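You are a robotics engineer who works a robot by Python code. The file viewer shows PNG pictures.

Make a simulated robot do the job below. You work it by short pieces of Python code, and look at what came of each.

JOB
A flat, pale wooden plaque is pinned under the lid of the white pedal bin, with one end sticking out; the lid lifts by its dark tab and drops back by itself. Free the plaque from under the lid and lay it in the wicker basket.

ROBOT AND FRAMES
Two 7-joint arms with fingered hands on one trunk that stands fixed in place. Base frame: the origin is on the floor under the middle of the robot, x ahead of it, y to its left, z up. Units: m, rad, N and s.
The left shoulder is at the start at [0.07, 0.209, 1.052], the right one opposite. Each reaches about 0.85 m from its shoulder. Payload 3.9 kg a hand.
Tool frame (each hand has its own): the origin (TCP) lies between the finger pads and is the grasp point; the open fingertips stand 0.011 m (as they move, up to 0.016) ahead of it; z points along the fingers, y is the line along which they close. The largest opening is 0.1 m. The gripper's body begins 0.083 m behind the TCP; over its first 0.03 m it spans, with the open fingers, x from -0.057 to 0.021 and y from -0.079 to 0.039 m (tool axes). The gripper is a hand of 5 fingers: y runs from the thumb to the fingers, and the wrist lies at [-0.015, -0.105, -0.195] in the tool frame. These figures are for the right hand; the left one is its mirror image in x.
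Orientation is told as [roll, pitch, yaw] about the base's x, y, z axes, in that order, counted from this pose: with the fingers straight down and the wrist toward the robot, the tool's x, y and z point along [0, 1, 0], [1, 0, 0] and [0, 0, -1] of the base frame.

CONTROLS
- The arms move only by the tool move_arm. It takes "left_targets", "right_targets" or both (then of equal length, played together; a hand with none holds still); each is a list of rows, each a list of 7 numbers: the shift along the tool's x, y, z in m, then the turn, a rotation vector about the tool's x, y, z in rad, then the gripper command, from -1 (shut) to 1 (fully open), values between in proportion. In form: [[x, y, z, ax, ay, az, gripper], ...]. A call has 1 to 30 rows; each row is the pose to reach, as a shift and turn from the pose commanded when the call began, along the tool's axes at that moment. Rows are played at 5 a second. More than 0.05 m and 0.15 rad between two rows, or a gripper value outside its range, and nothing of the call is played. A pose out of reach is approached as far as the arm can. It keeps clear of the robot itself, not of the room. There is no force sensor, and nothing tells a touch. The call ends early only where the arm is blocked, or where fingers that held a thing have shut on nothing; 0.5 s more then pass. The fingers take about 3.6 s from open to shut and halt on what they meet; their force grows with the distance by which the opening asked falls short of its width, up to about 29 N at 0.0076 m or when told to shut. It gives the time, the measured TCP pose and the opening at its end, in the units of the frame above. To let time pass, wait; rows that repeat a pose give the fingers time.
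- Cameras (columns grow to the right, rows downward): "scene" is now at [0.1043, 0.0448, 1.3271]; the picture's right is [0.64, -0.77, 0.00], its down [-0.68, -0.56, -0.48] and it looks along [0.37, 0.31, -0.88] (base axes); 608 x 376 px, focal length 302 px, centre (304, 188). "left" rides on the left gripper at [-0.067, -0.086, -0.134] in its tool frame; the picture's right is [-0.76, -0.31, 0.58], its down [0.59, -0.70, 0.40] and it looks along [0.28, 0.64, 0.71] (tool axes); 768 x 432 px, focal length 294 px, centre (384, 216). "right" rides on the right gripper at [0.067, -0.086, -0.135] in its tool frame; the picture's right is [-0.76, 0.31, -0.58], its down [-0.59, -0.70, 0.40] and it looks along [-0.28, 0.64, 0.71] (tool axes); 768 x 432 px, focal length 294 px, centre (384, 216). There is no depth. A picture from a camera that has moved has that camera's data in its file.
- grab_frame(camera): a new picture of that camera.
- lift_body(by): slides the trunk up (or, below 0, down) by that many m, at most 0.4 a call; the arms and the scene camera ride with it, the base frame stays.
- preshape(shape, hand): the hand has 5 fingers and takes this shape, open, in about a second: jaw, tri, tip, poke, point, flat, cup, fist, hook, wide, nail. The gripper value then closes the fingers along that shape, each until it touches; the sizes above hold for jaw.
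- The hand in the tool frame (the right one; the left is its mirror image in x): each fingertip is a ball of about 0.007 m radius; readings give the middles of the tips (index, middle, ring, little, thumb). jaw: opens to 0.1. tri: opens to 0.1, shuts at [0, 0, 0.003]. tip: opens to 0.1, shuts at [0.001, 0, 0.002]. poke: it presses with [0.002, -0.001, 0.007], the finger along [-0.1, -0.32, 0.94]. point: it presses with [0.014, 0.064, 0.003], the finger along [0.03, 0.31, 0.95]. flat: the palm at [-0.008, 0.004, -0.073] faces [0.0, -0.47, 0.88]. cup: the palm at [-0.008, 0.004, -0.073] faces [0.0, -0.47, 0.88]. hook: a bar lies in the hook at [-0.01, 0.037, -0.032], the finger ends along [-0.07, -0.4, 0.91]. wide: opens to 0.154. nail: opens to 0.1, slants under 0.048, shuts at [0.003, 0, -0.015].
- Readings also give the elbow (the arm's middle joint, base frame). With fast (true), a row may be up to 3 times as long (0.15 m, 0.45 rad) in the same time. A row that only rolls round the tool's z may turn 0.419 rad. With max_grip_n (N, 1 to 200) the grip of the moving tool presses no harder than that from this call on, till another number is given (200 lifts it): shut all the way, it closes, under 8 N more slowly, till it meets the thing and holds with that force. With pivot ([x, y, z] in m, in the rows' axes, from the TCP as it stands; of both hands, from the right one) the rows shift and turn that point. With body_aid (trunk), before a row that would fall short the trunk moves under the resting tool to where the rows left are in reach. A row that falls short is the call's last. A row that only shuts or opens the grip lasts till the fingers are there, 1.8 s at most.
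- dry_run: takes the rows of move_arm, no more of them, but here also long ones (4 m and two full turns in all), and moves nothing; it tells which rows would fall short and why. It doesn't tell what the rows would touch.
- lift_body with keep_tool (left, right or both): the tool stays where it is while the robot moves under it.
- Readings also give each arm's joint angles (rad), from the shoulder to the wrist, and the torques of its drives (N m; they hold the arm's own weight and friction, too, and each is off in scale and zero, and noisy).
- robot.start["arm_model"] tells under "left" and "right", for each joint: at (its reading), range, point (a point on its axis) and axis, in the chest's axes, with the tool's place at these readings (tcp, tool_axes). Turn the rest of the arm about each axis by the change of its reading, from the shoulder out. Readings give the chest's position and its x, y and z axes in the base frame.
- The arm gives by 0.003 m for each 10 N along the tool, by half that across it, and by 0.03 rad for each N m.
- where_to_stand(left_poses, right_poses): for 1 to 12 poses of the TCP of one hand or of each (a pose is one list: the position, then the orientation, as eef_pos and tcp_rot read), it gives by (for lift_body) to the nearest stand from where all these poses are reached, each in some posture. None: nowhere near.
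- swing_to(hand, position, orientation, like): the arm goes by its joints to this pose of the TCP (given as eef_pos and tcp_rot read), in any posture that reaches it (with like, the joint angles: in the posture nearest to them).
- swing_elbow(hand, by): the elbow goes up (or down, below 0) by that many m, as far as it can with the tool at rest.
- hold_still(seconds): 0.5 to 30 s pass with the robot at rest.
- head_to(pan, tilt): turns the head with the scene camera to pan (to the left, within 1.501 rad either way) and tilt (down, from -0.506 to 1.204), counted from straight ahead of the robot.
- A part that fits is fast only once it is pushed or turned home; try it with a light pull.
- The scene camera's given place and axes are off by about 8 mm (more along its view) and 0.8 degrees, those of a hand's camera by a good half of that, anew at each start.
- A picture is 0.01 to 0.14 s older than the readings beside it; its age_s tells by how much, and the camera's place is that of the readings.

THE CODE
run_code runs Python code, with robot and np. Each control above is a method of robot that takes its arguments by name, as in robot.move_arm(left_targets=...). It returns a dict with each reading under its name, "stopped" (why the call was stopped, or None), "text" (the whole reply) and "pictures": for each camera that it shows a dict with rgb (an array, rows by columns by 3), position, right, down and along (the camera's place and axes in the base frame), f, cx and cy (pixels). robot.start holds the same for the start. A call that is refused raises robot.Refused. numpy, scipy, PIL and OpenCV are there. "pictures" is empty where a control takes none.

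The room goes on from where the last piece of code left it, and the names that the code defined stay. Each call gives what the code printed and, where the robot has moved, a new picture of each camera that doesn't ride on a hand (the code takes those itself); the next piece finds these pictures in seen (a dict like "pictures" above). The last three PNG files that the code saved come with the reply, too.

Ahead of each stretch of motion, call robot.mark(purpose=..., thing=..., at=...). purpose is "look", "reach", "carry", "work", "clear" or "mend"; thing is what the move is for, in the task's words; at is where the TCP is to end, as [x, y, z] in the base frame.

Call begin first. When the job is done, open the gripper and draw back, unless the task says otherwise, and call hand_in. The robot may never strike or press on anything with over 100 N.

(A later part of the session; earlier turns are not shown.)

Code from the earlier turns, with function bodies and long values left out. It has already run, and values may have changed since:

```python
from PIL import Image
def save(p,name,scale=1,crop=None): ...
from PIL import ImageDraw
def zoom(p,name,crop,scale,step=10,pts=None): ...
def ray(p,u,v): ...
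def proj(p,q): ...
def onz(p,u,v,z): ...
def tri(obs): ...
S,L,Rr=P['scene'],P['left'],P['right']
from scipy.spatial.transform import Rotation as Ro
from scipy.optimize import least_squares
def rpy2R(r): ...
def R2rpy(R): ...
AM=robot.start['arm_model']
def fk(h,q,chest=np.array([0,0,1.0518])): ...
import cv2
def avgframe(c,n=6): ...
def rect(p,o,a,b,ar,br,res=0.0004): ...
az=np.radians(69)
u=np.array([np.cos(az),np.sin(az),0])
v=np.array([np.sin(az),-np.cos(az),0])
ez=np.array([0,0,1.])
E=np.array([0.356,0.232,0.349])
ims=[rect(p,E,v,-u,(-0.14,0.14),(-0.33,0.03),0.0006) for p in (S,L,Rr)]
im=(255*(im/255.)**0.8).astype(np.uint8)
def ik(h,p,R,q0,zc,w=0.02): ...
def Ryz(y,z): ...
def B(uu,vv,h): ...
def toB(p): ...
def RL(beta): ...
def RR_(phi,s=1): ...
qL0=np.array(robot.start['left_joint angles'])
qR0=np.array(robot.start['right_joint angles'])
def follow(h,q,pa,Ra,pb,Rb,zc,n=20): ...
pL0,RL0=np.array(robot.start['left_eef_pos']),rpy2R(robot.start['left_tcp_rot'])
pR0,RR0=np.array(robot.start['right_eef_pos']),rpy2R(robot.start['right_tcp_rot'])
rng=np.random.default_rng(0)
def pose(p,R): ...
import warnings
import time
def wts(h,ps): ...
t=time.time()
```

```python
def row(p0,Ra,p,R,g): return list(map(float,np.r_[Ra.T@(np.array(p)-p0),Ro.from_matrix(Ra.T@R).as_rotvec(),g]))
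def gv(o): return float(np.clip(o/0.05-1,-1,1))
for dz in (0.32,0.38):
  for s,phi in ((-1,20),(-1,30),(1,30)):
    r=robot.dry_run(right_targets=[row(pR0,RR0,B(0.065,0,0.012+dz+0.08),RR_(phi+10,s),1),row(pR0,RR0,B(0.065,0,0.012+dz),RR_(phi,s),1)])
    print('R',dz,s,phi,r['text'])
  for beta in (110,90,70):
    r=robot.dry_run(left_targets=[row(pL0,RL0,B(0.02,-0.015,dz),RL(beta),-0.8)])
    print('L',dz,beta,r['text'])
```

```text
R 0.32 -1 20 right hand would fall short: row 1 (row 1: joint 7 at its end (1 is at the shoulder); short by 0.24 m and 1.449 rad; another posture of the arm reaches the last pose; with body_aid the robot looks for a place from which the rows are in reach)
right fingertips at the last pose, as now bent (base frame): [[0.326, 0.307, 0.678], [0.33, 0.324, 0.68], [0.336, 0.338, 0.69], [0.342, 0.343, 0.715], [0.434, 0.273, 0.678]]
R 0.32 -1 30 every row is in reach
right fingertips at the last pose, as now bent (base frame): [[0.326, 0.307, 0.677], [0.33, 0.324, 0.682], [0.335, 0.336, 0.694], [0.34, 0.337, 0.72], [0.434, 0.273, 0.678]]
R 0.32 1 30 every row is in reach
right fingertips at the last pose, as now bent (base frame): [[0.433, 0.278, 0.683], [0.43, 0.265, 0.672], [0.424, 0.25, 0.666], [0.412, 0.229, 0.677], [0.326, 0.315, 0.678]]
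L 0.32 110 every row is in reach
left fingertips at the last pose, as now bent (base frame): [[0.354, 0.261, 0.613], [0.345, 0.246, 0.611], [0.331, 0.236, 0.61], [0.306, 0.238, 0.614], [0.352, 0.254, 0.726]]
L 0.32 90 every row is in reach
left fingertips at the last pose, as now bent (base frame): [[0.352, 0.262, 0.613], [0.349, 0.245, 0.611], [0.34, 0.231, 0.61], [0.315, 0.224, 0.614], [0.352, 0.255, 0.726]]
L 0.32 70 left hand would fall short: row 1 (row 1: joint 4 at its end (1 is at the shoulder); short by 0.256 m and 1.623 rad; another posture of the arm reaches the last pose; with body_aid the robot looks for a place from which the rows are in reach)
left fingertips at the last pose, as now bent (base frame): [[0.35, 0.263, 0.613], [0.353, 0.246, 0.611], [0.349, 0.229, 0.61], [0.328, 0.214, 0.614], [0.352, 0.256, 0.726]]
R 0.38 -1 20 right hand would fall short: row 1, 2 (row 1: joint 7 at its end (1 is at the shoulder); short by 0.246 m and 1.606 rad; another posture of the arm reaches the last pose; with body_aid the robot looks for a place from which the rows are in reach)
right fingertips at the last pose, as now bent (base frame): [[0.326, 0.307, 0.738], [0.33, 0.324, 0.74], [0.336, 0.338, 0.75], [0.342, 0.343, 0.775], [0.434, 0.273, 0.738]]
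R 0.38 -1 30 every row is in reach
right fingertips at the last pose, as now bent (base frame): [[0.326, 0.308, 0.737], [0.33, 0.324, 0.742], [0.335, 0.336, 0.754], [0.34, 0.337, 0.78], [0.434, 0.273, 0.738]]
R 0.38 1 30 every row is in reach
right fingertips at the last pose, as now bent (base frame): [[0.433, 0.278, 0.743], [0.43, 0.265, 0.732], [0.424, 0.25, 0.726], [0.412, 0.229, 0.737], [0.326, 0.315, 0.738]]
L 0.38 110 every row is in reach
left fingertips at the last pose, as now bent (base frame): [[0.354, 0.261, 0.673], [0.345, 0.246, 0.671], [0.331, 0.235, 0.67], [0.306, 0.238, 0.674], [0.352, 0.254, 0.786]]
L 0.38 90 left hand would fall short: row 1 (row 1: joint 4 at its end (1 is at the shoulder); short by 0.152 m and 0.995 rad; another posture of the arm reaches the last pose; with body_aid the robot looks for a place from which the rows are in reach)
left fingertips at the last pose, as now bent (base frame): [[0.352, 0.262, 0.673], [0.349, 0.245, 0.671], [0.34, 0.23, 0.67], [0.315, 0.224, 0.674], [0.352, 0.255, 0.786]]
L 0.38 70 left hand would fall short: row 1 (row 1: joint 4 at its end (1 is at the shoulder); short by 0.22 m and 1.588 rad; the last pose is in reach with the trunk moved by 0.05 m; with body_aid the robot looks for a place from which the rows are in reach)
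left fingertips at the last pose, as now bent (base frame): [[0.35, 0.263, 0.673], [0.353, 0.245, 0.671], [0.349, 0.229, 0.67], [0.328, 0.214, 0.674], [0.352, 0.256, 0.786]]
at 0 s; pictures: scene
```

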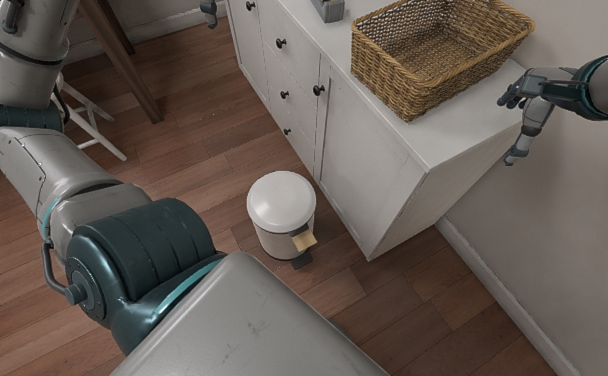

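```python
def first(r): return ' | '.join(l for l in r['text'].split('\n') if 'fingertips' not in l)
for dz in (0.24,0.28,0.32):
  for s,phi in ((-1,25),(-1,32)):
    Lp=[(B(0.02,-0.08,dz),RL(95)),(B(0.02,-0.015,dz),RL(90)),(B(0.02,-0.015,dz),RL(90)),(B(0.02,-0.015,dz),RL(90)),(B(-0.04,-0.015,dz),RL(90)),(B(-0.10,-0.015,dz),RL(90)),(B(-0.16,-0.015,dz),RL(90)),(B(-0.22,-0.015,dz),RL(90))]
    Rp=[(B(0.0,0,0.10+dz),RR_(45,s)),(B(0.04,0,0.06+dz),RR_(35,s)),(B(0.065,0,0.012+dz),RR_(phi,s))]+[(B(0.07,0,0.062+dz),RR_(phi,s))]*5
    r=robot.dry_run(left_targets=[row(pL0,RL0,*x,-0.8) for x in Lp],right_targets=[row(pR0,RR0,*x,0.5) for x in Rp])
    print(dz,s,phi,first(r))
print(r.keys())
```

```text
0.24 -1 25 right hand would fall short: row 3 (row 3: the arm would meet the robot's body; short by 0.016 m and 0.052 rad; another posture of the arm reaches the last pose; with body_aid the robot looks for a place from which the rows are in reach)
0.24 -1 32 every row is in reach
0.28 -1 25 right hand would fall short: row 3 (row 3: the arm would meet the robot's body; short by 0.005 m and 0.017 rad; another posture of the arm reaches the last pose; with body_aid the robot looks for a place from which the rows are in reach)
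0.28 -1 32 every row is in reach
0.32 -1 25 every row is in reach
0.32 -1 32 every row is in reach
dict_keys(['stopped', 'text', 'every row is in reach', 'left fingertips at the last pose, as now bent (base frame)', 'right fingertips at the last pose, as now bent (base frame)', 'pictures'])
at 0 s; pictures: scene
```

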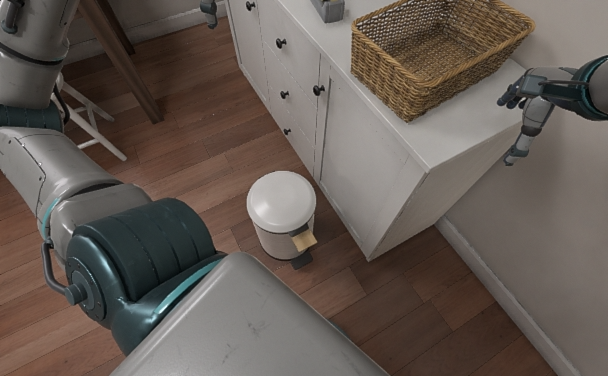

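```python
dz=0.32
r=robot.dry_run(left_targets=[row(pL0,RL0,B(0.02,-0.08,dz),RL(95),0),row(pL0,RL0,B(0.02,0.2,dz+0.08),RL(90),0)],right_targets=[row(pR0,RR0,B(0.0,0,0.10+dz),RR_(45,-1),0),row(pR0,RR0,B(0.065,0,0.012+dz),RR_(30,-1),0)])
print('deliberate overlap:',first(r))
r=robot.dry_run(left_targets=[row(pL0,RL0,pR0+[0,0,0.0],RR0,0)])
print('into resting right hand:',first(r))
for uu in (0.02,-0.05,-0.1,-0.16,-0.22):
    print(uu,[wts('left',[(B(uu,-0.015,0),RL(b))]) for b in (90,105)], robot.where_to_stand(left_poses=[pose(B(uu,-0.015,0),RL(90))],right_poses=[pose(B(0.07,0,0.06),RR_(30,-1))])['text'])
for x in (0.15,0.05,-0.05):
    r=robot.dry_run(left_targets=[row(pL0,RL0,B(0.02,-0.08,0.2),RL(95),0),row(pL0,RL0,[0.3,0.0,0.5],RL(69),0),row(pL0,RL0,[x,0.0,0.5],RL(69),0)])
    print(x,first(r))
print(robot.start['text'][:200])
```

```text
deliberate overlap: left hand would fall short: row 2 (row 2: the arm would meet the other arm; short by 0.098 m and 0.035 rad; another posture of the arm reaches the last pose; with body_aid the robot looks for a place from which the rows are in reach)
into resting right hand: left hand would fall short: row 1 (row 1: the arm would meet the other arm; short by 0.108 m and 0.0 rad; the last pose is in reach with the trunk moved by -0.25 m; with body_aid the robot looks for a place from which the rows are in reach)
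0.02 [-0.2, -0.2] by: -0.3
-0.05 [-0.1, -0.2] by: -0.3
-0.1 [-0.1, -0.1] by: -0.3
-0.16 [-0.1, -0.1] by: -0.3
-0.22 [-0.2, -0.1] by: -0.3
0.15 left hand would fall short: row 2, 3 (row 2: joint 2 at its end (1 is at the shoulder); short by 0.232 m and 0.436 rad; no clear posture reaches the last pose from here; it does with the tool turned by [0.0, 0.367, -0.367] rad about the base axes; with body_aid the robot looks for a place from which the rows are in reach)
0.05 left hand would fall short: row 2, 3 (row 2: joint 2 at its end (1 is at the shoulder); short by 0.232 m and 0.436 rad; no clear posture reaches the last pose from here; with body_aid the robot looks for a place from which the rows are in reach)
-0.05 left hand would fall short: row 2, 3 (row 2: joint 2 at its end (1 is at the shoulder); short by 0.232 m and 0.436 rad; no clear posture reaches the last pose from here; with body_aid the robot looks for a place from which the rows are in reach)
time: 0.0
left_eef_pos: [0.3989, 0.4471, 1.0656]
left_tcp_rot: [-0.001, 0.001, 0.442]
left_opening: 0.0997
left_shape: jaw
left_fingertips: [[-0.0058, 0.0554, 0.0001], [0.0111, 0.0571, 0.0041], [0.027
at 0 s; pictures: scene
```

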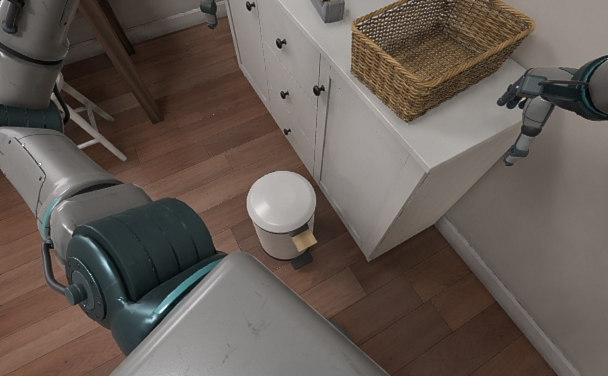

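```python
ex,ey=np.array([1.,0,0]),np.array([0,1.,0])
def top(p,z,xr=(0.55,1.05),yr=(0.0,0.45),res=0.001):
    im=rect(p,np.array([0,0,z]),ex,-ey,xr,(-yr[1],-yr[0]),res);im=Image.fromarray(im);d=ImageDraw.Draw(im)
    for x in np.arange(np.ceil(xr[0]/0.05)*0.05,xr[1],0.05):
        for y in np.arange(np.ceil(yr[0]/0.05)*0.05,yr[1],0.05):
            X=(x-xr[0])/res;Y=(yr[1]-y)/res
            d.line([X-3,Y,X+3,Y],fill=(0,255,0));d.line([X,Y-3,X,Y+3],fill=(0,255,0))
            d.text((0,Y),'%.2f'%y,fill=(255,255,0))
        d.text((X,0),'%.2f'%x,fill=(255,255,0))
    return np.array(im)
Image.fromarray(np.vstack([np.hstack([top(p,z) for p in (S,L,Rr)]) for z in (0.92,0.79)])).save('b.png')
```

```text
at 0 s; pictures: b.png
```

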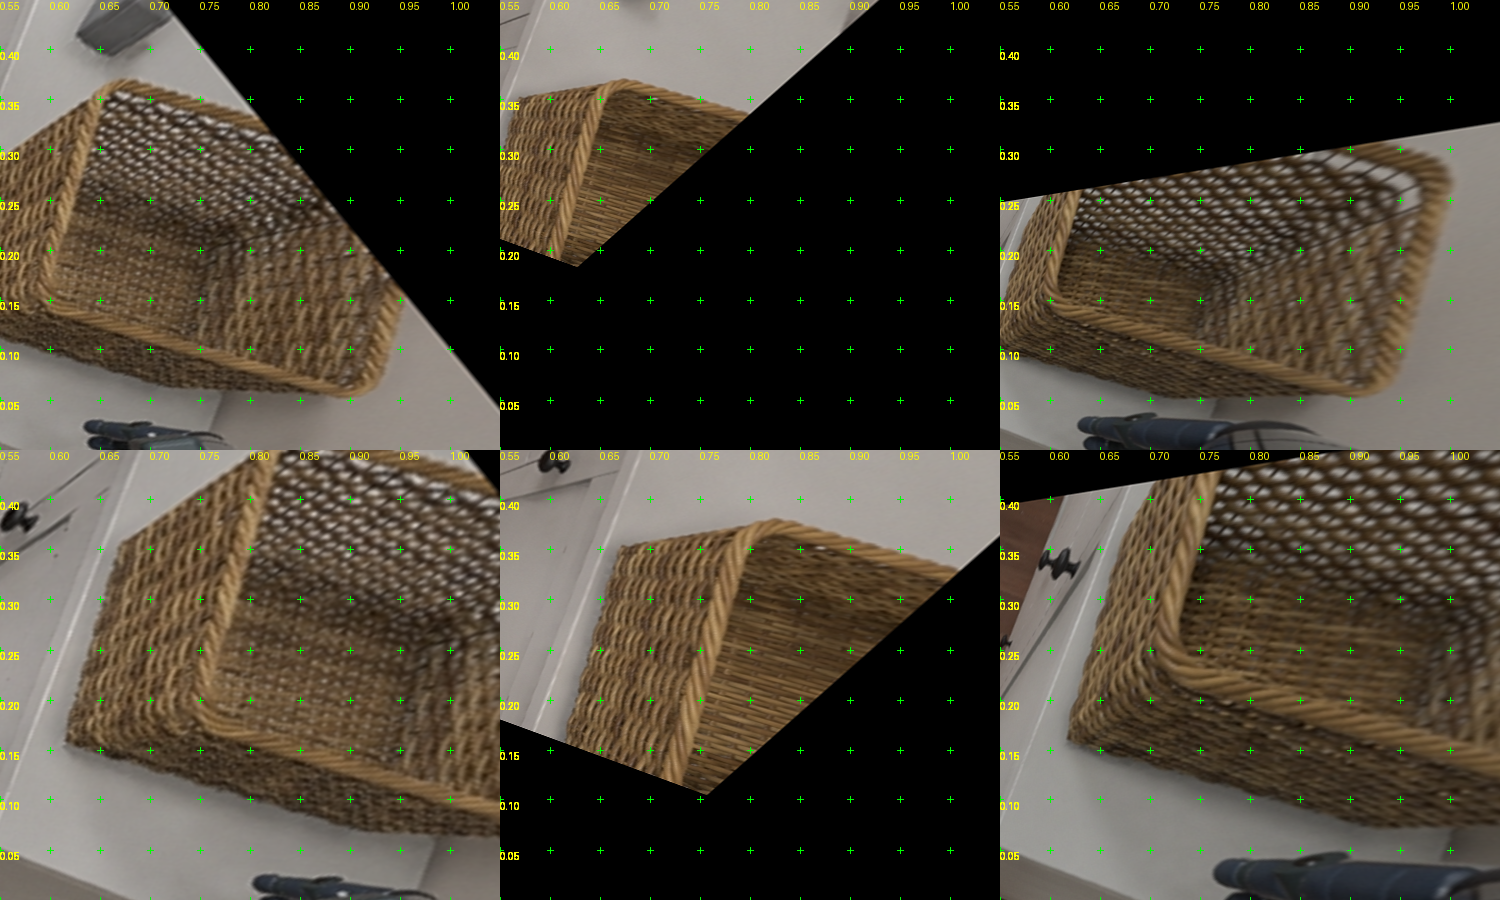

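```python
for beta in (20,30,40,50,60):
    out=[]
    for uu in (0.025,-0.05,-0.12,-0.2):
        out.append(robot.where_to_stand(left_poses=[pose(B(uu,-0.008,0),RL(beta))],right_poses=[pose(B(0.065,0,0.012),RR_(32,-1))]).get('by'))
    print(beta,out)
for dz in (0.22,0.26,0.30):
  for beta in (35,50,60):
    R=RL(beta);g=B(0.025,-0.008,dz)
    for name,via in (('none',[]),('fwd',[(np.array([0.42,0.36,0.80]),Ro.from_rotvec(0.6*Ro.from_matrix(R@RL0.T).as_rotvec()).as_matrix()@RL0)]),('fwd2',[(np.array([0.45,0.40,0.75]),R)])):
        Lp=via+[(g-0.07*R[:,2],R),(g,R),(g,R),(g,R),(g-0.07*u,R),(g-0.14*u,R),(g-0.21*u,R)]
        Rp=[(B(-0.1,0.1,0.2+dz),RR_(45,-1))]*len(via)+[(B(0.0,0,0.10+dz),RR_(45,-1)),(B(0.04,0,0.06+dz),RR_(35,-1)),(B(0.065,0,0.012+dz),RR_(33,-1))]+[(B(0.07,0,0.062+dz),RR_(33,-1))]*4
        r=robot.dry_run(left_targets=[row(pL0,RL0,*x,-0.8) for x in Lp],right_targets=[row(pR0,RR0,*x,0.5) for x in Rp])
        print(dz,beta,name,first(r)[:200])
```

```text
20 [-0.4, -0.4, -0.5, -0.3]
30 [-0.4, -0.4, -0.4, -0.3]
40 [-0.3, -0.4, -0.3, -0.3]
50 [-0.3, -0.3, -0.3, -0.3]
60 [-0.3, -0.3, -0.3, -0.3]
0.22 35 none left hand would fall short: row 1, 2, 3, 4, 5, 6, 7 (row 1: joint 4 at its end (1 is at the shoulder); short by 0.405 m and 2.199 rad; another posture of the arm reaches the last pose; with body_aid t
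0.22 35 fwd right hand would fall short: row 4 (row 4: the arm would meet the robot's body; short by 0.008 m and 0.0 rad; another posture of the arm reaches the last pose; with body_aid the robot looks for a plac
0.22 35 fwd2 right hand would fall short: row 4 (row 4: the arm would meet the robot's body; short by 0.007 m and 0.0 rad; another posture of the arm reaches the last pose; with body_aid the robot looks for a plac
0.22 50 none left hand would fall short: row 1, 2, 3, 4, 5, 6, 7 (row 1: joint 4 at its end (1 is at the shoulder); short by 0.406 m and 2.251 rad; another posture of the arm reaches the last pose; with body_aid t
0.22 50 fwd left hand would fall short: row 1, 2, 3, 4, 5, 6, 7, 8 (row 1: joint 4 at its end (1 is at the shoulder); short by 0.052 m and 0.349 rad; another posture of the arm reaches the last pose; with body_ai
0.22 50 fwd2 left hand would fall short: row 1, 2, 3, 4, 5, 6, 7, 8 (row 1: joint 2, 7 at its end (1 is at the shoulder); short by 0.089 m and 0.855 rad; another posture of the arm reaches the last pose; with body
0.22 60 none left hand would fall short: row 1, 2, 3, 4, 5, 6, 7 (row 1: joint 4 at its end (1 is at the shoulder); short by 0.383 m and 2.042 rad; another posture of the arm reaches the last pose; with body_aid t
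0.22 60 fwd left hand would fall short: row 2, 3, 4, 5, 6, 7, 8 (row 2: joint 2, 4, 7 at its end (1 is at the shoulder); short by 0.202 m and 0.82 rad; another posture of the arm reaches the last pose; with body_
0.22 60 fwd2 left hand would fall short: row 1, 2, 3, 4, 5, 6, 7, 8 (row 1: joint 2, 7 at its end (1 is at the shoulder); short by 0.065 m and 0.593 rad; another posture of the arm reaches the last pose; with body
0.26 35 none left hand would fall short: row 1, 2, 3, 4, 5, 6, 7 (row 1: joint 4 at its end (1 is at the shoulder); short by 0.372 m and 2.164 rad; another posture of the arm reaches the last pose; with body_aid t
0.26 35 fwd right hand would fall short: row 1 (row 1: joint 7 at its end (1 is at the shoulder); short by 0.147 m and 1.553 rad; another posture of the arm reaches the last pose; with body_aid the robot looks fo
0.26 35 fwd2 right hand would fall short: row 1 (row 1: joint 7 at its end (1 is at the shoulder); short by 0.148 m and 1.553 rad; another posture of the arm reaches the last pose; with body_aid the robot looks fo
0.26 50 none left hand would fall short: row 1, 2, 3, 4, 5, 6, 7 (row 1: joint 4 at its end (1 is at the shoulder); short by 0.376 m and 2.234 rad; another posture of the arm reaches the last pose; with body_aid t
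0.26 50 fwd left hand would fall short: row 1, 2, 3, 4, 5, 6, 7, 8 (row 1: joint 4 at its end (1 is at the shoulder); short by 0.052 m and 0.349 rad; another posture of the arm reaches the last pose; with body_ai
0.26 50 fwd2 left hand would fall short: row 1, 2, 3, 4, 5, 6, 7, 8 (row 1: joint 2, 7 at its end (1 is at the shoulder); short by 0.089 m and 0.855 rad; another posture of the arm reaches the last pose; with body
0.26 60 none left hand would fall short: row 1, 2, 3, 4, 5, 6, 7 (row 1: joint 4 at its end (1 is at the shoulder); short by 0.354 m and 2.025 rad; another posture of the arm reaches the last pose; with body_aid t
0.26 60 fwd left hand would fall short: row 2, 3, 4, 5, 6, 7, 8 (row 2: joint 2, 4, 7 at its end (1 is at the shoulder); short by 0.183 m and 0.838 rad; another posture of the arm reaches the last pose; with body
0.26 60 fwd2 left hand would fall short: row 1, 2, 3, 4, 5, 6, 7, 8 (row 1: joint 2, 7 at its end (1 is at the shoulder); short by 0.065 m and 0.593 rad; another posture of the arm reaches the last pose; with body
0.3 35 none left hand would fall short: row 1, 2, 3, 4, 5, 6, 7 (row 1: joint 4 at its end (1 is at the shoulder); short by 0.344 m and 2.147 rad; another posture of the arm reaches the last pose; with body_aid t
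0.3 35 fwd right hand would fall short: row 1, 2 (row 1: joint 7 at its end (1 is at the shoulder); short by 0.135 m and 1.606 rad; another posture of the arm reaches the last pose; with body_aid the robot looks
0.3 35 fwd2 right hand would fall short: row 1 (row 1: joint 7 at its end (1 is at the shoulder); short by 0.134 m and 1.606 rad; another posture of the arm reaches the last pose; with body_aid the robot looks fo
0.3 50 none left hand would fall short: row 1, 2, 3, 4, 5, 6, 7 (row 1: joint 4 at its end (1 is at the shoulder); short by 0.347 m and 2.199 rad; another posture of the arm reaches the last pose; with body_aid t
0.3 50 fwd left hand would fall short: row 1, 2, 3, 4, 5, 6, 7, 8 (row 1: joint 4 at its end (1 is at the shoulder); short by 0.052 m and 0.349 rad; another posture of the arm reaches the last pose; with body_ai
0.3 50 fwd2 left hand would fall short: row 1, 2, 3, 4, 5, 6, 7, 8 (row 1: joint 2, 7 at its end (1 is at the shoulder); short by 0.089 m and 0.855 rad; another posture of the arm reaches the last pose; with body
0.3 60 none left hand would fall short: row 1, 2, 3, 4, 5, 6, 7 (row 1: joint 4 at its end (1 is at the shoulder); short by 0.325 m and 2.007 rad; another posture of the arm reaches the last pose; with body_aid t
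0.3 60 fwd left hand would fall short: row 2, 3, 4, 5, 6, 7, 8 (row 2: joint 4 at its end (1 is at the shoulder); short by 0.197 m and 1.012 rad; another posture of the arm reaches the last pose; with body_aid t
0.3 60 fwd2 left hand would fall short: row 1, 2, 3, 4, 5, 6, 7, 8 (row 1: joint 2, 7 at its end (1 is at the shoulder); short by 0.065 m and 0.593 rad; another posture of the arm reaches the last pose; with body
at 0 s; pictures: scene
```

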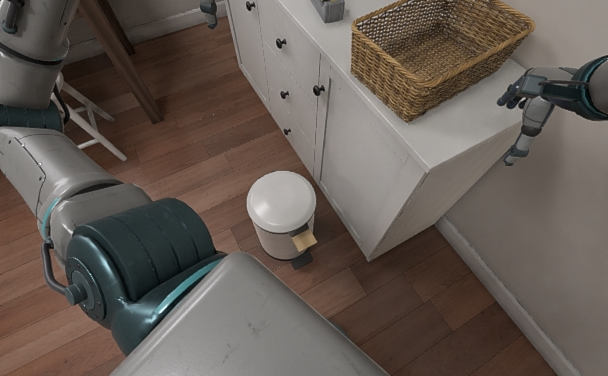

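```python
ZC=1.0518
ab=np.radians(-15.7);ba=np.array([np.cos(ab),np.sin(ab),0]);bb=np.array([-np.sin(ab),np.cos(ab),0]);BO=np.array([0.592,0.147,0.])
def K(a,b,z): return BO+a*ba+b*bb+z*ez
def toK(p): d=np.array(p)-BO; return np.array([d@ba,d@bb,d@ez])
def Rh(azi,th):
    a=np.radians(azi);t=np.radians(th);return Ryz(-ez,np.cos(t)*np.array([np.cos(a),np.sin(a),0])-np.sin(t)*ez)
dz=0.31;beta=42
R=RL(beta);g=B(0.025,-0.008,dz)
preL=(g-0.075*R[:,2],R);preR=(B(0.02,0,0.09+dz),RR_(32,-1))
qR1,e=ik('right',*preR,np.array([1.3,-0.25,1.2,1.2,-0.46,-1.09,-1.89]),ZC,0.005);print('R',qR1.round(2),e,fk('right',qR1)[2][[3,5]])
for seed in ([0.6,1.0,1.25,2.1,-1.06,1.74,1.63],[0.6,1.0,1.25,2.1,2.08,-1.74,-1.51],[0.0,0.7,1.4,2.1,-1.06,1.2,1.63],[0.0,0.7,1.4,2.1,2.08,-1.2,-1.51]):
    qL1,e=ik('left',*preL,np.array(seed),ZC,0.005);print('L',qL1.round(2),round(e,4),fk('left',qL1)[2][[3,5]].round(3).tolist())
    ss=np.linspace(0,1,17)[1:]
    Lp=[fk('left',qL0+(qL1-qL0)*s)[:2] for s in ss];Rp=[fk('right',qR0+(qR1-qR0)*s)[:2] for s in ss]
    print('  Lpath',[x[0].round(2).tolist() for x in Lp[1::2]], 'rot',sum(Ro.from_matrix(a[1].T@b[1]).magnitude() for a,b in zip([(0,RL0)]+Lp[:-1],Lp)))
    Lp+=[(g,R),(g,R),(g,R),(g-0.07*u,R),(g-0.14*u,R),(g-0.21*u,R),(g-0.21*u,R),(np.array([0.38,0.2,0.8]),Rh(0,0)),(np.array([0.55,0.22,0.95]),Rh(-30,10)),(K(0.14,0.1,0.85),Rh(-50,28))]
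    Rp+=[Rp[-1],(B(0.065,0,0.012+dz),RR_(30,-1))]+[(B(0.07,0,0.062+dz),RR_(30,-1))]*4+[(np.array([0.38,-0.12,0.8]),RR_(32,-1))]*4
    r=robot.dry_run(left_targets=[row(pL0,RL0,*x,-0.8) for x in Lp],right_targets=[row(pR0,RR0,*x,0.5) for x in Rp])
    print('  ',first(r))
print('Rpath',[toB(x[0]).round(2).tolist() for x in Rp[1:16:2]],'rot',sum(Ro.from_matrix(a[1].T@b[1]).magnitude() for a,b in zip([(0,RR0)]+Rp[:15],Rp[:16])))
```

```text
R [ 1.53  0.01  1.25  1.44 -0.54 -0.86 -1.78] 1.487541559501292e-05 [[ 0.3578 -0.1839  1.0306]
 [ 0.4289  0.1284  0.9223]]
L [ 0.48  1.    1.27  2.33 -1.35  2.28  1.33] 0.0 [[0.146, 0.436, 0.889], [0.124, 0.122, 0.764]]
  Lpath [[0.46, 0.32, 1.01], [0.49, 0.21, 0.97], [0.51, 0.12, 0.95], [0.52, 0.08, 0.93], [0.52, 0.08, 0.89], [0.49, 0.11, 0.83], [0.43, 0.17, 0.74], [0.29, 0.22, 0.66]] rot 3.842930556339534
   left hand would fall short: row 16, 17, 18, 19, 20, 21, 22, 23, 24, 25 (row 16: joint 4 at its end (1 is at the shoulder); short by 0.062 m and 4.276 rad; another posture of the arm reaches the last pose; with body_aid the robot looks for a place from which the rows are in reach)
L [-0.51  0.87  2.26  2.33  2.81 -1.78 -0.82] 0.0 [[-0.012, 0.415, 0.865], [0.124, 0.122, 0.764]]
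  Lpath [[0.36, 0.33, 0.99], [0.28, 0.23, 0.96], [0.22, 0.17, 1.0], [0.22, 0.15, 1.06], [0.29, 0.17, 1.08], [0.38, 0.2, 1.0], [0.39, 0.23, 0.84], [0.29, 0.22, 0.66]] rot 6.381347659264513
   left hand would fall short: row 10, 11, 12, 13, 14, 15, 16, 17, 18, 19, 24, 25, 26 (row 10: joint 1, 6 at its end (1 is at the shoulder); short by 0.016 m and 2.321 rad; another posture of the arm reaches the last pose; with body_aid the robot looks for a place from which the rows are in reach) | right hand would fall short: row 18, 19 (row 18: the arm would meet the other arm; short by 0.034 m and 0.017 rad; another posture of the arm reaches the last pose; with body_aid the robot looks for a place from which the rows are in reach)
L [-0.01  1.01  1.76  2.33 -1.4   2.06  1.27] 0.0 [[0.074, 0.438, 0.875], [0.124, 0.122, 0.764]]
  Lpath [[0.46, 0.33, 1.01], [0.49, 0.22, 0.96], [0.5, 0.13, 0.93], [0.5, 0.07, 0.91], [0.5, 0.06, 0.88], [0.49, 0.1, 0.83], [0.42, 0.17, 0.75], [0.29, 0.22, 0.66]] rot 3.859130305130735
   left hand would fall short: row 16, 17, 18, 19, 20, 21, 22, 23, 24, 25 (row 16: joint 4 at its end (1 is at the shoulder); short by 0.064 m and 4.328 rad; another posture of the arm reaches the last pose; with body_aid the robot looks for a place from which the rows are in reach)
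L [-0.64  0.79  2.38  2.33  2.71 -1.67 -0.93] 0.0 [[-0.041, 0.4, 0.865], [0.124, 0.122, 0.764]]
  Lpath [[0.36, 0.33, 0.99], [0.28, 0.22, 0.96], [0.22, 0.16, 1.0], [0.22, 0.14, 1.06], [0.29, 0.16, 1.08], [0.38, 0.19, 1.0], [0.39, 0.22, 0.84], [0.29, 0.22, 0.66]] rot 6.393417986451534
   left hand would fall short: row 10, 11, 12, 13, 14, 15, 16, 17, 18, 24, 25, 26 (row 10: joint 1, 6 at its end (1 is at the shoulder); short by 0.015 m and 2.251 rad; another posture of the arm reaches the last pose; with body_aid the robot looks for a place from which the rows are in reach) | right hand would fall short: row 18 (row 18: the arm would meet the other arm; short by 0.056 m and 0.017 rad; another posture of the arm reaches the last pose; with body_aid the robot looks for a place from which the rows are in reach)
Rpath [[-0.09, 0.27, 0.62], [-0.04, 0.27, 0.61], [0.01, 0.23, 0.6], [0.05, 0.18, 0.57], [0.06, 0.12, 0.54], [0.06, 0.07, 0.5], [0.04, 0.02, 0.45], [0.02, 0.0, 0.4]] rot 2.4838205469457115
at 0 s; pictures: scene
```

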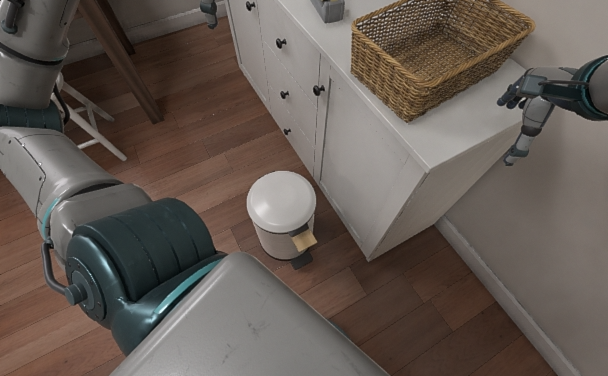

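```python
def seg(a,b,ra,rb,n): return [np.r_[np.array(a)+(np.array(b)-np.array(a))*s,ra+(rb-ra)*s] for s in np.linspace(0,1,n)]
def hand_spheres(h,op=0.006):
    S_=[]
    for xm,xt,zt in ((0.012,0.006,0.002),(-0.008,-0.011,0.004),(-0.028,-0.027,0),(-0.046,-0.043,-0.012)):
        m=(xm,0.024,-0.08);p=((xm+xt)/2,0.036+op*0.2,-0.038);t=(xt,0.007+op/2,zt+0.003)
        S_+=seg(m,p,0.014,0.010,4)+seg(p,t,0.010,0.008,4)
    for x in (0.002,-0.018,-0.038): S_+=seg((x,0.018,-0.087),(x*0.6-0.006,-0.04,-0.125),0.02,0.028,4)
    S_+=seg((0.003,-0.035,-0.09),(0,-0.035-op*0.2,-0.04),0.021,0.014,4)+seg((0,-0.035-op*0.2,-0.04),(0,-0.008-op/2,0.005),0.014,0.009,4)
    S_+=seg((-0.015,-0.072,-0.151),(-0.015,-0.105,-0.195),0.044,0.052,3)+[np.array([0.067,-0.09,-0.14,0.028])]
    S_=np.array(S_)
    if h=='left': S_[:,0]*=-1
    return S_
def bask_clear(Pw,r):
    k=(Pw-BO)@np.array([ba,bb,ez]).T
    f=np.clip((k[:,2]-0.79)/0.13,0,1)
    da=(0.146+0.017*f)-np.abs(k[:,0]-0.1715);db=(0.095+0.011*f)-np.abs(k[:,1]-0.1145)
    d=np.minimum(da,db);dd=np.where(d>-0.009,d,-d-0.018)
    up=k[:,2]-0.928
    w=np.where(up>0,np.hypot(np.maximum(dd,0),up),d)
    return w-r,k[:,2]-0.80-r
from scipy.optimize import minimize
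HL=hand_spheres('left')
def plq_pts(beta,Ln,gu=0.025,gv_=-0.008):
    R=RL(beta);return np.array([R.T@((a-gu)*u+(b-gv_)*v) for a in (0,Ln) for b in (-.035,.035)])
WL=np.array([0.015,-0.105,-0.195])
for Ln in (0.15,0.19,0.24):
  for beta in (30,45,60,75):
    Q=plq_pts(beta,Ln);best=None
    def un(x): return K(*x[:3]),Rh(x[3]*100,x[4]*100)@Ro.from_rotvec([0,0,np.radians(x[5]*100)]).as_matrix()
    def con(x):
        p,R=un(x);w,f=bask_clear(p+HL[:,:3]@R.T,HL[:,3]);w2,f2=bask_clear(p+Q@R.T,0.003)
        wr=p+R@WL
        return np.r_[w-0.02,f-0.012,w2-0.012,f2,0.605-np.hypot(wr[0]-0.07,wr[1]-0.209)]
    for a0 in (-0.3,-0.5,-0.7):
        s=minimize(lambda x:(un(x)[0]+un(x)[1]@Q.mean(0))[2],[0.14,0.1,0.87,a0,0.35,0],constraints={'type':'ineq','fun':con},method='SLSQP')
        if con(s.x).min()>-1e-3 and (best is None or s.fun<best.fun): best=s
    print(Ln,beta,None if best is None else (round(best.fun-0.803,3),best.x[:3].round(3),(best.x[3:]*100).round()))
```

```text
0.15 30 (np.float64(0.026), array([0.18 , 0.083, 0.847]), array([-31.,  18.,  -9.]))
0.15 45 (np.float64(0.027), array([0.164, 0.076, 0.844]), array([-53.,  20.,   0.]))
0.15 60 (np.float64(0.026), array([0.162, 0.082, 0.842]), array([-50.,  23.,   0.]))
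0.15 75 (np.float64(0.024), array([0.138, 0.074, 0.834]), array([-62.,  38.,  10.]))
0.19 30 (np.float64(0.035), array([0.15 , 0.084, 0.864]), array([-50.,  19., -11.]))
0.19 45 (np.float64(0.033), array([0.152, 0.096, 0.848]), array([-20.,  35.,  34.]))
0.19 60 (np.float64(0.028), array([0.14 , 0.071, 0.842]), array([-69.,  29.,  11.]))
0.19 75 (np.float64(0.024), array([0.137, 0.074, 0.834]), array([-63.,  38.,  11.]))
0.24 30 (np.float64(0.066), array([0.124, 0.077, 0.921]), array([-50.,  28., -18.]))
0.24 45 (np.float64(0.058), array([0.117, 0.126, 0.888]), array([-50.,  56.,  78.]))
0.24 60 (np.float64(0.049), array([0.126, 0.068, 0.873]), array([-20.,  60.,  43.]))
0.24 75 (np.float64(0.031), array([0.102, 0.112, 0.841]), array([-93.,  58.,  25.]))
at 0 s; pictures: none, as the robot has not moved
```

```python
def rows_of(p0,Ra,poses,gs):
    out=[];prev=np.zeros(3)
    if np.isscalar(gs): gs=[gs]*len(poses)
    for (p,R),g in zip(poses,gs):
        r=row(p0,Ra,p,R,g);w=np.array(r[3:6]);n=np.linalg.norm(w)
        if n>1e-6:
            c=[w,w/n*(n-2*np.pi)];w=min(c,key=lambda x:np.linalg.norm(x-prev))
        prev=w;r[3:6]=map(float,w);out.append(r)
    return out
def slerp(Ra,Rb,s,long=False):
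    w=Ro.from_matrix(Ra.T@Rb).as_rotvec();n=np.linalg.norm(w)
    if long: w=w/n*(n-2*np.pi)
    return Ra@Ro.from_rotvec(w*s).as_matrix()
def bez(ps,s):
    ps=[np.array(p,float) for p in ps]
    while len(ps)>1: ps=[a+(b-a)*s for a,b in zip(ps[:-1],ps[1:])]
    return ps[0]
WR=np.array([-0.015,-0.105,-0.195])
dz=0.29;beta=60
R=RL(beta);g=B(0.027,-0.008,dz)
preL=(g-0.08*R[:,2],R);preR=(B(0.02,0,0.09+dz),RR_(32,-1))
print(Ro.from_matrix(RL0.T@R).as_rotvec(),Ro.from_matrix(RL0.T@R).magnitude())
qR1,e=ik('right',*preR,qR1,ZC,0.005)
ss=np.linspace(0,1,17)[1:]
for long in (False,True):
  for mid in ([0.22,0.30,1.0],[0.36,0.36,0.95],[0.42,0.42,0.85]):
    Lp=[]
    for s in ss:
        Rs=slerp(RL0,R,s,long);Lp.append((bez([pL0+RL0@WL,mid,preL[0]+R@WL],s)-Rs@WL,Rs))
    q=qL0;em=0
    for x in Lp: q,e=ik('left',*x,q,ZC);em=max(e,em)
    print(long,mid,q.round(2),round(em,3),[x[0].round(2).tolist() for x in Lp[2::3]])
    Rp=[]
    for s in ss:
        Rs=slerp(RR0,preR[1],s);Rp.append((bez([pR0+RR0@WR,[0.42,-0.02,1.03],preR[0]+preR[1]@WR],s)-Rs@WR,Rs))
    Lp+=[(g,R),(g,R),(g,R),(g-0.07*u,R),(g-0.14*u,R),(g-0.21*u,R),(g-0.21*u,R),(np.array([0.38,0.2,0.8]),Rh(0,0)),(np.array([0.55,0.22,0.95]),Rh(-30,10)),(K(0.14,0.08,0.85),Rh(-62,28))]
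    Rp+=[Rp[-1],(B(0.065,0,0.012+dz),RR_(30,-1))]+[(B(0.07,0,0.062+dz),RR_(30,-1))]*4+[(np.array([0.38,-0.12,0.8]),RR_(32,-1))]*4
    r=robot.dry_run(left_targets=rows_of(pL0,RL0,Lp,-0.8),right_targets=rows_of(pR0,RR0,Rp,0.5))
    print('  ',first(r))
print([x[0].round(2).tolist() for x in Rp[1:16:2]])
```

```text
[ 0.2955 -2.069  -2.0672] 2.9396607556742524
False [0.22, 0.3, 1.0] [ 1.99  2.48 -0.24  2.32 -1.33  0.84  1.4 ] 0.766 [[0.38, 0.37, 0.97], [0.37, 0.32, 0.9], [0.36, 0.28, 0.82], [0.34, 0.26, 0.75], [0.3, 0.25, 0.67]]
   left hand would fall short: row 4, 5, 6, 7, 8, 9, 10, 11, 12, 13, 14, 15, 16, 17, 18, 19, 20, 21, 22, 23, 24, 25, 26 (row 4: joint 4 at its end (1 is at the shoulder); short by 0.004 m and 0.017 rad; another posture of the arm reaches the last pose; with body_aid the robot looks for a place from which the rows are in reach) | right hand would fall short: row 6, 7, 8, 9, 10, 11, 12 (row 6: joint 7 at its end (1 is at the shoulder); short by 0.011 m and 0.07 rad; another posture of the arm reaches the last pose; with body_aid the robot looks for a place from which the rows are in reach)
False [0.36, 0.36, 0.95] [ 1.98  2.52 -0.23  2.32 -1.32  0.8   1.39] 0.73 [[0.43, 0.39, 0.96], [0.44, 0.34, 0.87], [0.43, 0.31, 0.8], [0.39, 0.28, 0.73], [0.31, 0.26, 0.66]]
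   left hand would fall short: row 9, 10, 11, 12, 13, 14, 15, 16, 17, 18, 19, 20, 21, 22, 23, 24, 25, 26 (row 9: joint 4 at its end (1 is at the shoulder); short by 0.02 m and 0.14 rad; another posture of the arm reaches the last pose; with body_aid the robot looks for a place from which the rows are in reach) | right hand would fall short: row 6, 7, 8, 9, 10, 11, 12 (row 6: joint 7 at its end (1 is at the shoulder); short by 0.011 m and 0.07 rad; another posture of the arm reaches the last pose; with body_aid the robot looks for a place from which the rows are in reach)
False [0.42, 0.42, 0.85] [ 1.98  2.52 -0.23  2.32 -1.32  0.8   1.39] 0.705 [[0.45, 0.41, 0.93], [0.47, 0.37, 0.83], [0.46, 0.33, 0.75], [0.41, 0.3, 0.69], [0.32, 0.26, 0.65]]
   left hand would fall short: row 12, 13, 14, 15, 16, 17, 18, 19, 20, 21, 22, 23, 24, 25, 26 (row 12: joint 2, 7 at its end (1 is at the shoulder); short by 0.019 m and 0.122 rad; another posture of the arm reaches the last pose; with body_aid the robot looks for a place from which the rows are in reach) | right hand would fall short: row 6, 7, 8, 9, 10, 11, 12 (row 6: joint 7 at its end (1 is at the shoulder); short by 0.011 m and 0.07 rad; another posture of the arm reaches the last pose; with body_aid the robot looks for a place from which the rows are in reach)
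True [0.22, 0.3, 1.0] [ 1.3   0.54  0.19  2.32 -2.6  -2.31  0.47] 0.9 [[0.36, 0.44, 0.98], [0.34, 0.43, 0.9], [0.33, 0.4, 0.83], [0.32, 0.34, 0.76], [0.29, 0.27, 0.67]]
   left hand would fall short: row 4, 5, 6, 7, 8, 9, 10, 11, 12, 13, 14, 15, 16, 17, 18, 19, 20, 21, 22, 23, 24, 25, 26 (row 4: joint 4 at its end (1 is at the shoulder); short by 0.003 m and 0.017 rad; another posture of the arm reaches the last pose; with body_aid the robot looks for a place from which the rows are in reach) | right hand would fall short: row 6, 7, 8, 9, 10, 11, 12 (row 6: joint 7 at its end (1 is at the shoulder); short by 0.011 m and 0.07 rad; another posture of the arm reaches the last pose; with body_aid the robot looks for a place from which the rows are in reach)
True [0.36, 0.36, 0.95] [ 1.82  2.52  0.22  2.4  -2.81 -0.39 -2.53] 0.777 [[0.41, 0.46, 0.96], [0.41, 0.46, 0.88], [0.4, 0.43, 0.81], [0.37, 0.37, 0.74], [0.31, 0.28, 0.67]]
   left hand would fall short: row 9, 10, 11, 12, 13, 14, 15, 16, 17, 18, 19, 20, 21, 22, 23, 24, 25, 26 (row 9: joint 4 at its end (1 is at the shoulder); short by 0.025 m and 0.192 rad; another posture of the arm reaches the last pose; with body_aid the robot looks for a place from which the rows are in reach) | right hand would fall short: row 6, 7, 8, 9, 10, 11, 12 (row 6: joint 7 at its end (1 is at the shoulder); short by 0.011 m and 0.07 rad; another posture of the arm reaches the last pose; with body_aid the robot looks for a place from which the rows are in reach)
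True [0.42, 0.42, 0.85] [ 1.82  2.52  0.22  2.4  -2.81 -0.39 -2.53] 0.777 [[0.43, 0.48, 0.93], [0.44, 0.49, 0.83], [0.43, 0.46, 0.76], [0.39, 0.39, 0.7], [0.32, 0.29, 0.65]]
   left hand would fall short: row 11, 12, 13, 14, 15, 16, 17, 18, 19, 20, 21, 22, 23, 24, 25, 26 (row 11: joint 2, 5 at its end (1 is at the shoulder); short by 0.014 m and 0.087 rad; another posture of the arm reaches the last pose; with body_aid the robot looks for a place from which the rows are in reach) | right hand would fall short: row 6, 7, 8, 9, 10, 11, 12 (row 6: joint 7 at its end (1 is at the shoulder); short by 0.011 m and 0.07 rad; another posture of the arm reaches the last pose; with body_aid the robot looks for a place from which the rows are in reach)
[[0.53, 0.04, 0.94], [0.51, 0.07, 0.92], [0.49, 0.11, 0.89], [0.46, 0.15, 0.86], [0.44, 0.18, 0.83], [0.41, 0.21, 0.8], [0.38, 0.23, 0.77], [0.36, 0.25, 0.73]]
at 0 s; pictures: scene
```

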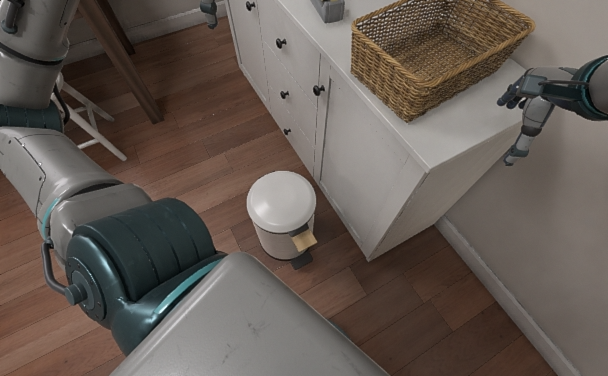

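```python
def cab_clear(Pw,r):
    k=(Pw-E)@np.array([u,v,ez]).T;z=Pw[:,2]
    d=np.stack([np.maximum(-0.097-k[:,0],0),np.maximum(0.235-k[:,1],0),np.maximum(z-0.792,0)],1)
    return np.linalg.norm(d,axis=1)-r
def baskbox_clear(Pw,r):
    k=(Pw-BO)@np.array([ba,bb,ez]).T
    d=np.maximum(np.abs(k-[0.1715,0.1145,0.86])-[0.182,0.125,0.07],0)
    return np.linalg.norm(d,axis=1)-r
HLo=hand_spheres('left',0.1);HRo=hand_spheres('right',0.1)
def envc(H,x):
    Pw=x[0]+H[:,:3]@x[1].T;return min(cab_clear(Pw,H[:,3]).min(),baskbox_clear(Pw,H[:,3]).min())
def hh(xl,xr,A=HLo,C=HRo):
    a=xl[0]+A[:,:3]@xl[1].T;b=xr[0]+C[:,:3]@xr[1].T
    return (np.linalg.norm(a[:,None]-b[None],axis=2)-A[:,3][:,None]-C[:,3][None]).min()
def Rpath(s,k=0.12):
    p,Rm,_=fk('right',qR0+(qR1-qR0)*s)
    return p+4*s*(1-s)*np.array([-0.06,-0.03,-0.0])*k,Rm
tailR=[preR,(B(0.065,0,0.012+dz),RR_(30,-1))]+[(B(0.07,0,0.062+dz),RR_(30,-1))]*4+[(np.array([0.38,-0.12,0.8]),RR_(32,-1))]*4
tailL=[(g,R),(g,R),(g,R),(g-0.07*u,R),(g-0.14*u,R),(g-0.21*u,R),(g-0.21*u,R),(np.array([0.38,0.2,0.8]),Rh(0,0)),(np.array([0.55,0.22,0.95]),Rh(-30,10)),(K(0.14,0.08,0.85),Rh(-62,28))]
for k in (0,0.5,1,1.5):
    Rp=[Rpath(s,k) for s in ss]
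    print(k,round(min(envc(HRo,x) for x in Rp),3),first(robot.dry_run(right_targets=rows_of(pR0,RR0,Rp+tailR,0.5)))[:150])
def Lpath(s,m1,m2,long):
    Rs=slerp(RL0,R,s,long);return bez([pL0+RL0@WL,m1,m2,preL[0]+R@WL],s)-Rs@WL,Rs
Rp=[Rpath(s,1) for s in ss]
for long in (False,True):
  for m1,m2 in (([0.40,0.3,1.15],[0.35,0.22,0.82]),([0.45,0.3,1.2],[0.42,0.25,0.8]),([0.5,0.35,1.15],[0.45,0.3,0.75]),([0.36,0.2,1.2],[0.33,0.15,0.85]),([0.52,0.42,1.15],[0.5,0.38,0.7])):
    Lp=[Lpath(s,m1,m2,long) for s in ss]
    q=qL0;em=0
    for x in Lp: q,e=ik('left',*x,q,ZC);em=max(e,em)
    print(long,m1,m2,q.round(2),round(em,3),'env',round(min(envc(HLo,x) for x in Lp),3),'hh',round(min(hh(a,b) for a,b in zip(Lp,Rp)),3))
    r=robot.dry_run(left_targets=rows_of(pL0,RL0,Lp+tailL,-0.8),right_targets=rows_of(pR0,RR0,Rp+tailR,0.5))
    print('  ',first(r)[:330])
```

```text
0 0.01 every row is in reach
0.5 0.024 every row is in reach
1 0.028 every row is in reach
1.5 0.039 every row is in reach
False [0.4, 0.3, 1.15] [0.35, 0.22, 0.82] [ 1.98  2.52 -0.23  2.32 -1.32  0.8   1.39] 0.78 env 0.101 hh -0.012
   left hand would fall short: row 11, 12, 13, 14, 15, 16, 17, 18, 19, 20, 21, 22, 23, 24, 25, 26 (row 11: joint 2, 7 at its end (1 is at the shoulder); short by 0.033 m and 0.192 rad; another posture of the arm reaches the last pose; with body_aid the robot looks for a place from which the rows are in reach) | right hand would fal
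False [0.45, 0.3, 1.2] [0.42, 0.25, 0.8] [ 1.98  2.52 -0.23  2.32 -1.32  0.8   1.39] 0.768 env 0.062 hh -0.023
   left hand would fall short: row 8, 9, 10, 11, 12, 13, 14, 15, 16, 17, 18, 19, 20, 21, 22, 23, 24, 25, 26 (row 8: joint 7 at its end (1 is at the shoulder); short by 0.016 m and 0.087 rad; another posture of the arm reaches the last pose; with body_aid the robot looks for a place from which the rows are in reach)
False [0.5, 0.35, 1.15] [0.45, 0.3, 0.75] [-0.45  1.24  2.1   2.32 -1.36  1.46  1.56] 1.042 env 0.042 hh -0.006
   left hand would fall short: row 9, 10, 11, 12, 13, 14, 15, 16, 17, 18, 19, 20, 21, 22, 23, 24, 25, 26 (row 9: joint 3, 7 at its end (1 is at the shoulder); short by 0.018 m and 0.105 rad; another posture of the arm reaches the last pose; with body_aid the robot looks for a place from which the rows are in reach)
False [0.36, 0.2, 1.2] [0.33, 0.15, 0.85] [ 1.98  2.52 -0.23  2.32 -1.32  0.8   1.39] 0.822 env 0.106 hh -0.014
   left hand would fall short: row 7, 8, 9, 10, 11, 12, 13, 14, 15, 16, 17, 18, 19, 20, 21, 22, 23, 24, 25, 26 (row 7: joint 4, 7 at its end (1 is at the shoulder); short by 0.027 m and 0.122 rad; another posture of the arm reaches the last pose; with body_aid the robot looks for a place from which the rows are in reach) | right ha
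False [0.52, 0.42, 1.15] [0.5, 0.38, 0.7] [-0.44  1.24  2.09  2.32 -1.36  1.47  1.56] 0.887 env 0.036 hh 0.008
   left hand would fall short: row 10, 11, 12, 13, 14, 15, 16, 17, 18, 19, 20, 21, 22, 23, 24, 25, 26 (row 10: joint 3, 7 at its end (1 is at the shoulder); short by 0.029 m and 0.14 rad; another posture of the arm reaches the last pose; with body_aid the robot looks for a place from which the rows are in reach)
True [0.4, 0.3, 1.15] [0.35, 0.22, 0.82] [ 1.25  0.72  0.27  2.32 -2.79 -2.22  0.26] 0.001 env 0.102 hh 0.012
   left hand would fall short: row 24, 25, 26 (row 24: joint 4 at its end (1 is at the shoulder); short by 0.108 m and 0.105 rad; another posture of the arm reaches the last pose; with body_aid the robot looks for a place from which the rows are in reach)
True [0.45, 0.3, 1.2] [0.42, 0.25, 0.8] [ 1.26  0.71  0.27  2.32 -2.78 -2.22  0.26] 0.001 env 0.061 hh -0.015
   left hand would fall short: row 24, 25, 26 (row 24: joint 4 at its end (1 is at the shoulder); short by 0.108 m and 0.105 rad; another posture of the arm reaches the last pose; with body_aid the robot looks for a place from which the rows are in reach)
True [0.5, 0.35, 1.15] [0.45, 0.3, 0.75] [ 1.28  0.64  0.23  2.32 -2.7  -2.27  0.36] 0.002 env 0.043 hh -0.007
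   left hand would fall short: row 24, 25, 26 (row 24: joint 4 at its end (1 is at the shoulder); short by 0.108 m and 0.105 rad; another posture of the arm reaches the last pose; with body_aid the robot looks for a place from which the rows are in reach)
True [0.36, 0.2, 1.2] [0.33, 0.15, 0.85] [ 1.27  0.67  0.25  2.32 -2.74 -2.24  0.31] 0.254 env 0.106 hh 0.001
   left hand would fall short: row 7, 8, 9, 10, 11, 12, 13, 14, 15, 16, 17, 18, 19, 20, 21, 22, 23, 24, 25, 26 (row 7: joint 4 at its end (1 is at the shoulder); short by 0.016 m and 0.105 rad; another posture of the arm reaches the last pose; with body_aid the robot looks for a place from which the rows are in reach) | right hand 
True [0.52, 0.42, 1.15] [0.5, 0.38, 0.7] [ 1.36  0.16  0.07  2.32 -2.22 -2.4   0.88] 0.07 env 0.042 hh 0.008
   left hand would fall short: row 11, 12, 13, 24, 25, 26 (row 11: joint 5 at its end (1 is at the shoulder); short by 0.007 m and 0.035 rad; another posture of the arm reaches the last pose; with body_aid the robot looks for a place from which the rows are in reach) | right hand would fall short: row 12, 13 (row 12: the arm would
at 0 s; pictures: scene
```

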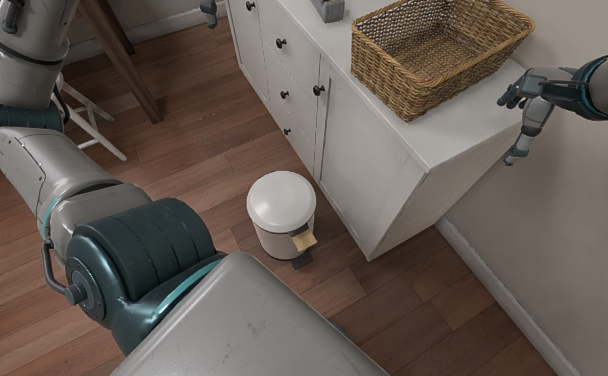

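```python
preR=(B(0.01,0.01,0.10+dz),RR_(32,-1))
qR1,e=ik('right',*preR,qR1,ZC,0.005)
tailR[0]=preR
tailL=[(g,R),(g,R),(g,R),(g-0.07*u,R),(g-0.14*u,R),(g-0.21*u,R),(g-0.21*u,R),(np.array([0.48,0.2,0.70]),Rh(0,0)),(np.array([0.58,0.22,0.85]),Rh(-30,10)),(K(0.14,0.08,0.85),Rh(-62,28))]
tailR[6:]=[(np.array([0.36,-0.15,0.8]),RR_(32,-1))]*4
def ease(n,a=0.2):
    t=(np.arange(n)+0.5)/n;w=np.minimum(1,np.minimum(t,1-t)/a+0.15);return np.cumsum(w)/w.sum()
HL45=hand_spheres('left',0.05)
for k in (1.5,2.2):
  Rp=[Rpath(s,k) for s in ss]
  print('k',k,[round(envc(HRo,x),3) for x in [(pR0,RR0)]+Rp[:9]])
  for m1,m2 in (([0.40,0.3,1.15],[0.35,0.22,0.82]),([0.40,0.33,1.12],[0.36,0.24,0.78]),([0.39,0.3,1.1],[0.33,0.22,0.78])):
    Lp=[Lpath(s,m1,m2,True) for s in ss]
    print(m1,m2,'hh',[round(float(hh(a,b,HL45)),2) for a,b in zip(Lp,Rp)])
    r=robot.dry_run(left_targets=rows_of(pL0,RL0,Lp+tailL,0),right_targets=rows_of(pR0,RR0,Rp+tailR,0.9))
    print('  ',first(r)[:330])
print([x[0].round(2).tolist() for x in Lp[1::2]]);print([x[0].round(2).tolist() for x in Rp[1::2]])
```

```text
k 1.5 [np.float64(0.101), np.float64(0.089), np.float64(0.074), np.float64(0.059), np.float64(0.046), np.float64(0.044), np.float64(0.056), np.float64(0.08), np.float64(0.107), np.float64(0.125)]
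[0.4, 0.3, 1.15] [0.35, 0.22, 0.82] hh [0.27, 0.25, 0.23, 0.22, 0.19, 0.14, 0.1, 0.06, 0.02, 0.01, 0.0, 0.01, 0.03, 0.05, 0.04, 0.05]
   left hand would fall short: row 25, 26 (row 25: the arm would meet the robot's body; short by 0.147 m and 0.628 rad; another posture of the arm reaches the last pose; with body_aid the robot looks for a place from which the rows are in reach)
[0.4, 0.33, 1.12] [0.36, 0.24, 0.78] hh [0.27, 0.26, 0.24, 0.23, 0.2, 0.16, 0.11, 0.07, 0.04, 0.02, 0.02, 0.02, 0.04, 0.06, 0.05, 0.05]
   left hand would fall short: row 25, 26 (row 25: the arm would meet the robot's body; short by 0.147 m and 0.628 rad; another posture of the arm reaches the last pose; with body_aid the robot looks for a place from which the rows are in reach)
[0.39, 0.3, 1.1] [0.33, 0.22, 0.78] hh [0.27, 0.25, 0.23, 0.22, 0.19, 0.15, 0.1, 0.07, 0.04, 0.03, 0.03, 0.04, 0.05, 0.06, 0.05, 0.05]
   left hand would fall short: row 25, 26 (row 25: the arm would meet the robot's body; short by 0.147 m and 0.628 rad; another posture of the arm reaches the last pose; with body_aid the robot looks for a place from which the rows are in reach)
k 2.2 [np.float64(0.101), np.float64(0.096), np.float64(0.087), np.float64(0.076), np.float64(0.072), np.float64(0.075), np.float64(0.088), np.float64(0.11), np.float64(0.14), np.float64(0.159)]
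[0.4, 0.3, 1.15] [0.35, 0.22, 0.82] hh [0.27, 0.25, 0.24, 0.22, 0.19, 0.14, 0.09, 0.05, 0.02, -0.01, -0.02, -0.01, 0.01, 0.04, 0.04, 0.05]
   left hand would fall short: row 25, 26 (row 25: the arm would meet the robot's body; short by 0.147 m and 0.628 rad; another posture of the arm reaches the last pose; with body_aid the robot looks for a place from which the rows are in reach) | right hand would fall short: row 11, 12 (row 11: the arm would meet the other arm; sh
[0.4, 0.33, 1.12] [0.36, 0.24, 0.78] hh [0.28, 0.26, 0.25, 0.23, 0.2, 0.15, 0.1, 0.06, 0.03, 0.0, -0.01, 0.0, 0.02, 0.04, 0.05, 0.05]
   left hand would fall short: row 25, 26 (row 25: the arm would meet the robot's body; short by 0.147 m and 0.628 rad; another posture of the arm reaches the last pose; with body_aid the robot looks for a place from which the rows are in reach)
[0.39, 0.3, 1.1] [0.33, 0.22, 0.78] hh [0.27, 0.25, 0.24, 0.22, 0.19, 0.14, 0.09, 0.06, 0.02, 0.01, 0.01, 0.01, 0.03, 0.05, 0.05, 0.05]
   left hand would fall short: row 25, 26 (row 25: the arm would meet the robot's body; short by 0.147 m and 0.628 rad; another posture of the arm reaches the last pose; with body_aid the robot looks for a place from which the rows are in reach)
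[[0.42, 0.43, 1.0], [0.44, 0.42, 0.94], [0.45, 0.4, 0.87], [0.45, 0.38, 0.81], [0.43, 0.35, 0.75], [0.4, 0.32, 0.7], [0.35, 0.28, 0.66], [0.28, 0.25, 0.64]]
[[0.52, 0.02, 0.96], [0.49, 0.05, 0.96], [0.45, 0.09, 0.94], [0.41, 0.14, 0.92], [0.37, 0.18, 0.89], [0.34, 0.2, 0.84], [0.34, 0.22, 0.79], [0.37, 0.24, 0.74]]
at 0 s; pictures: scene
```

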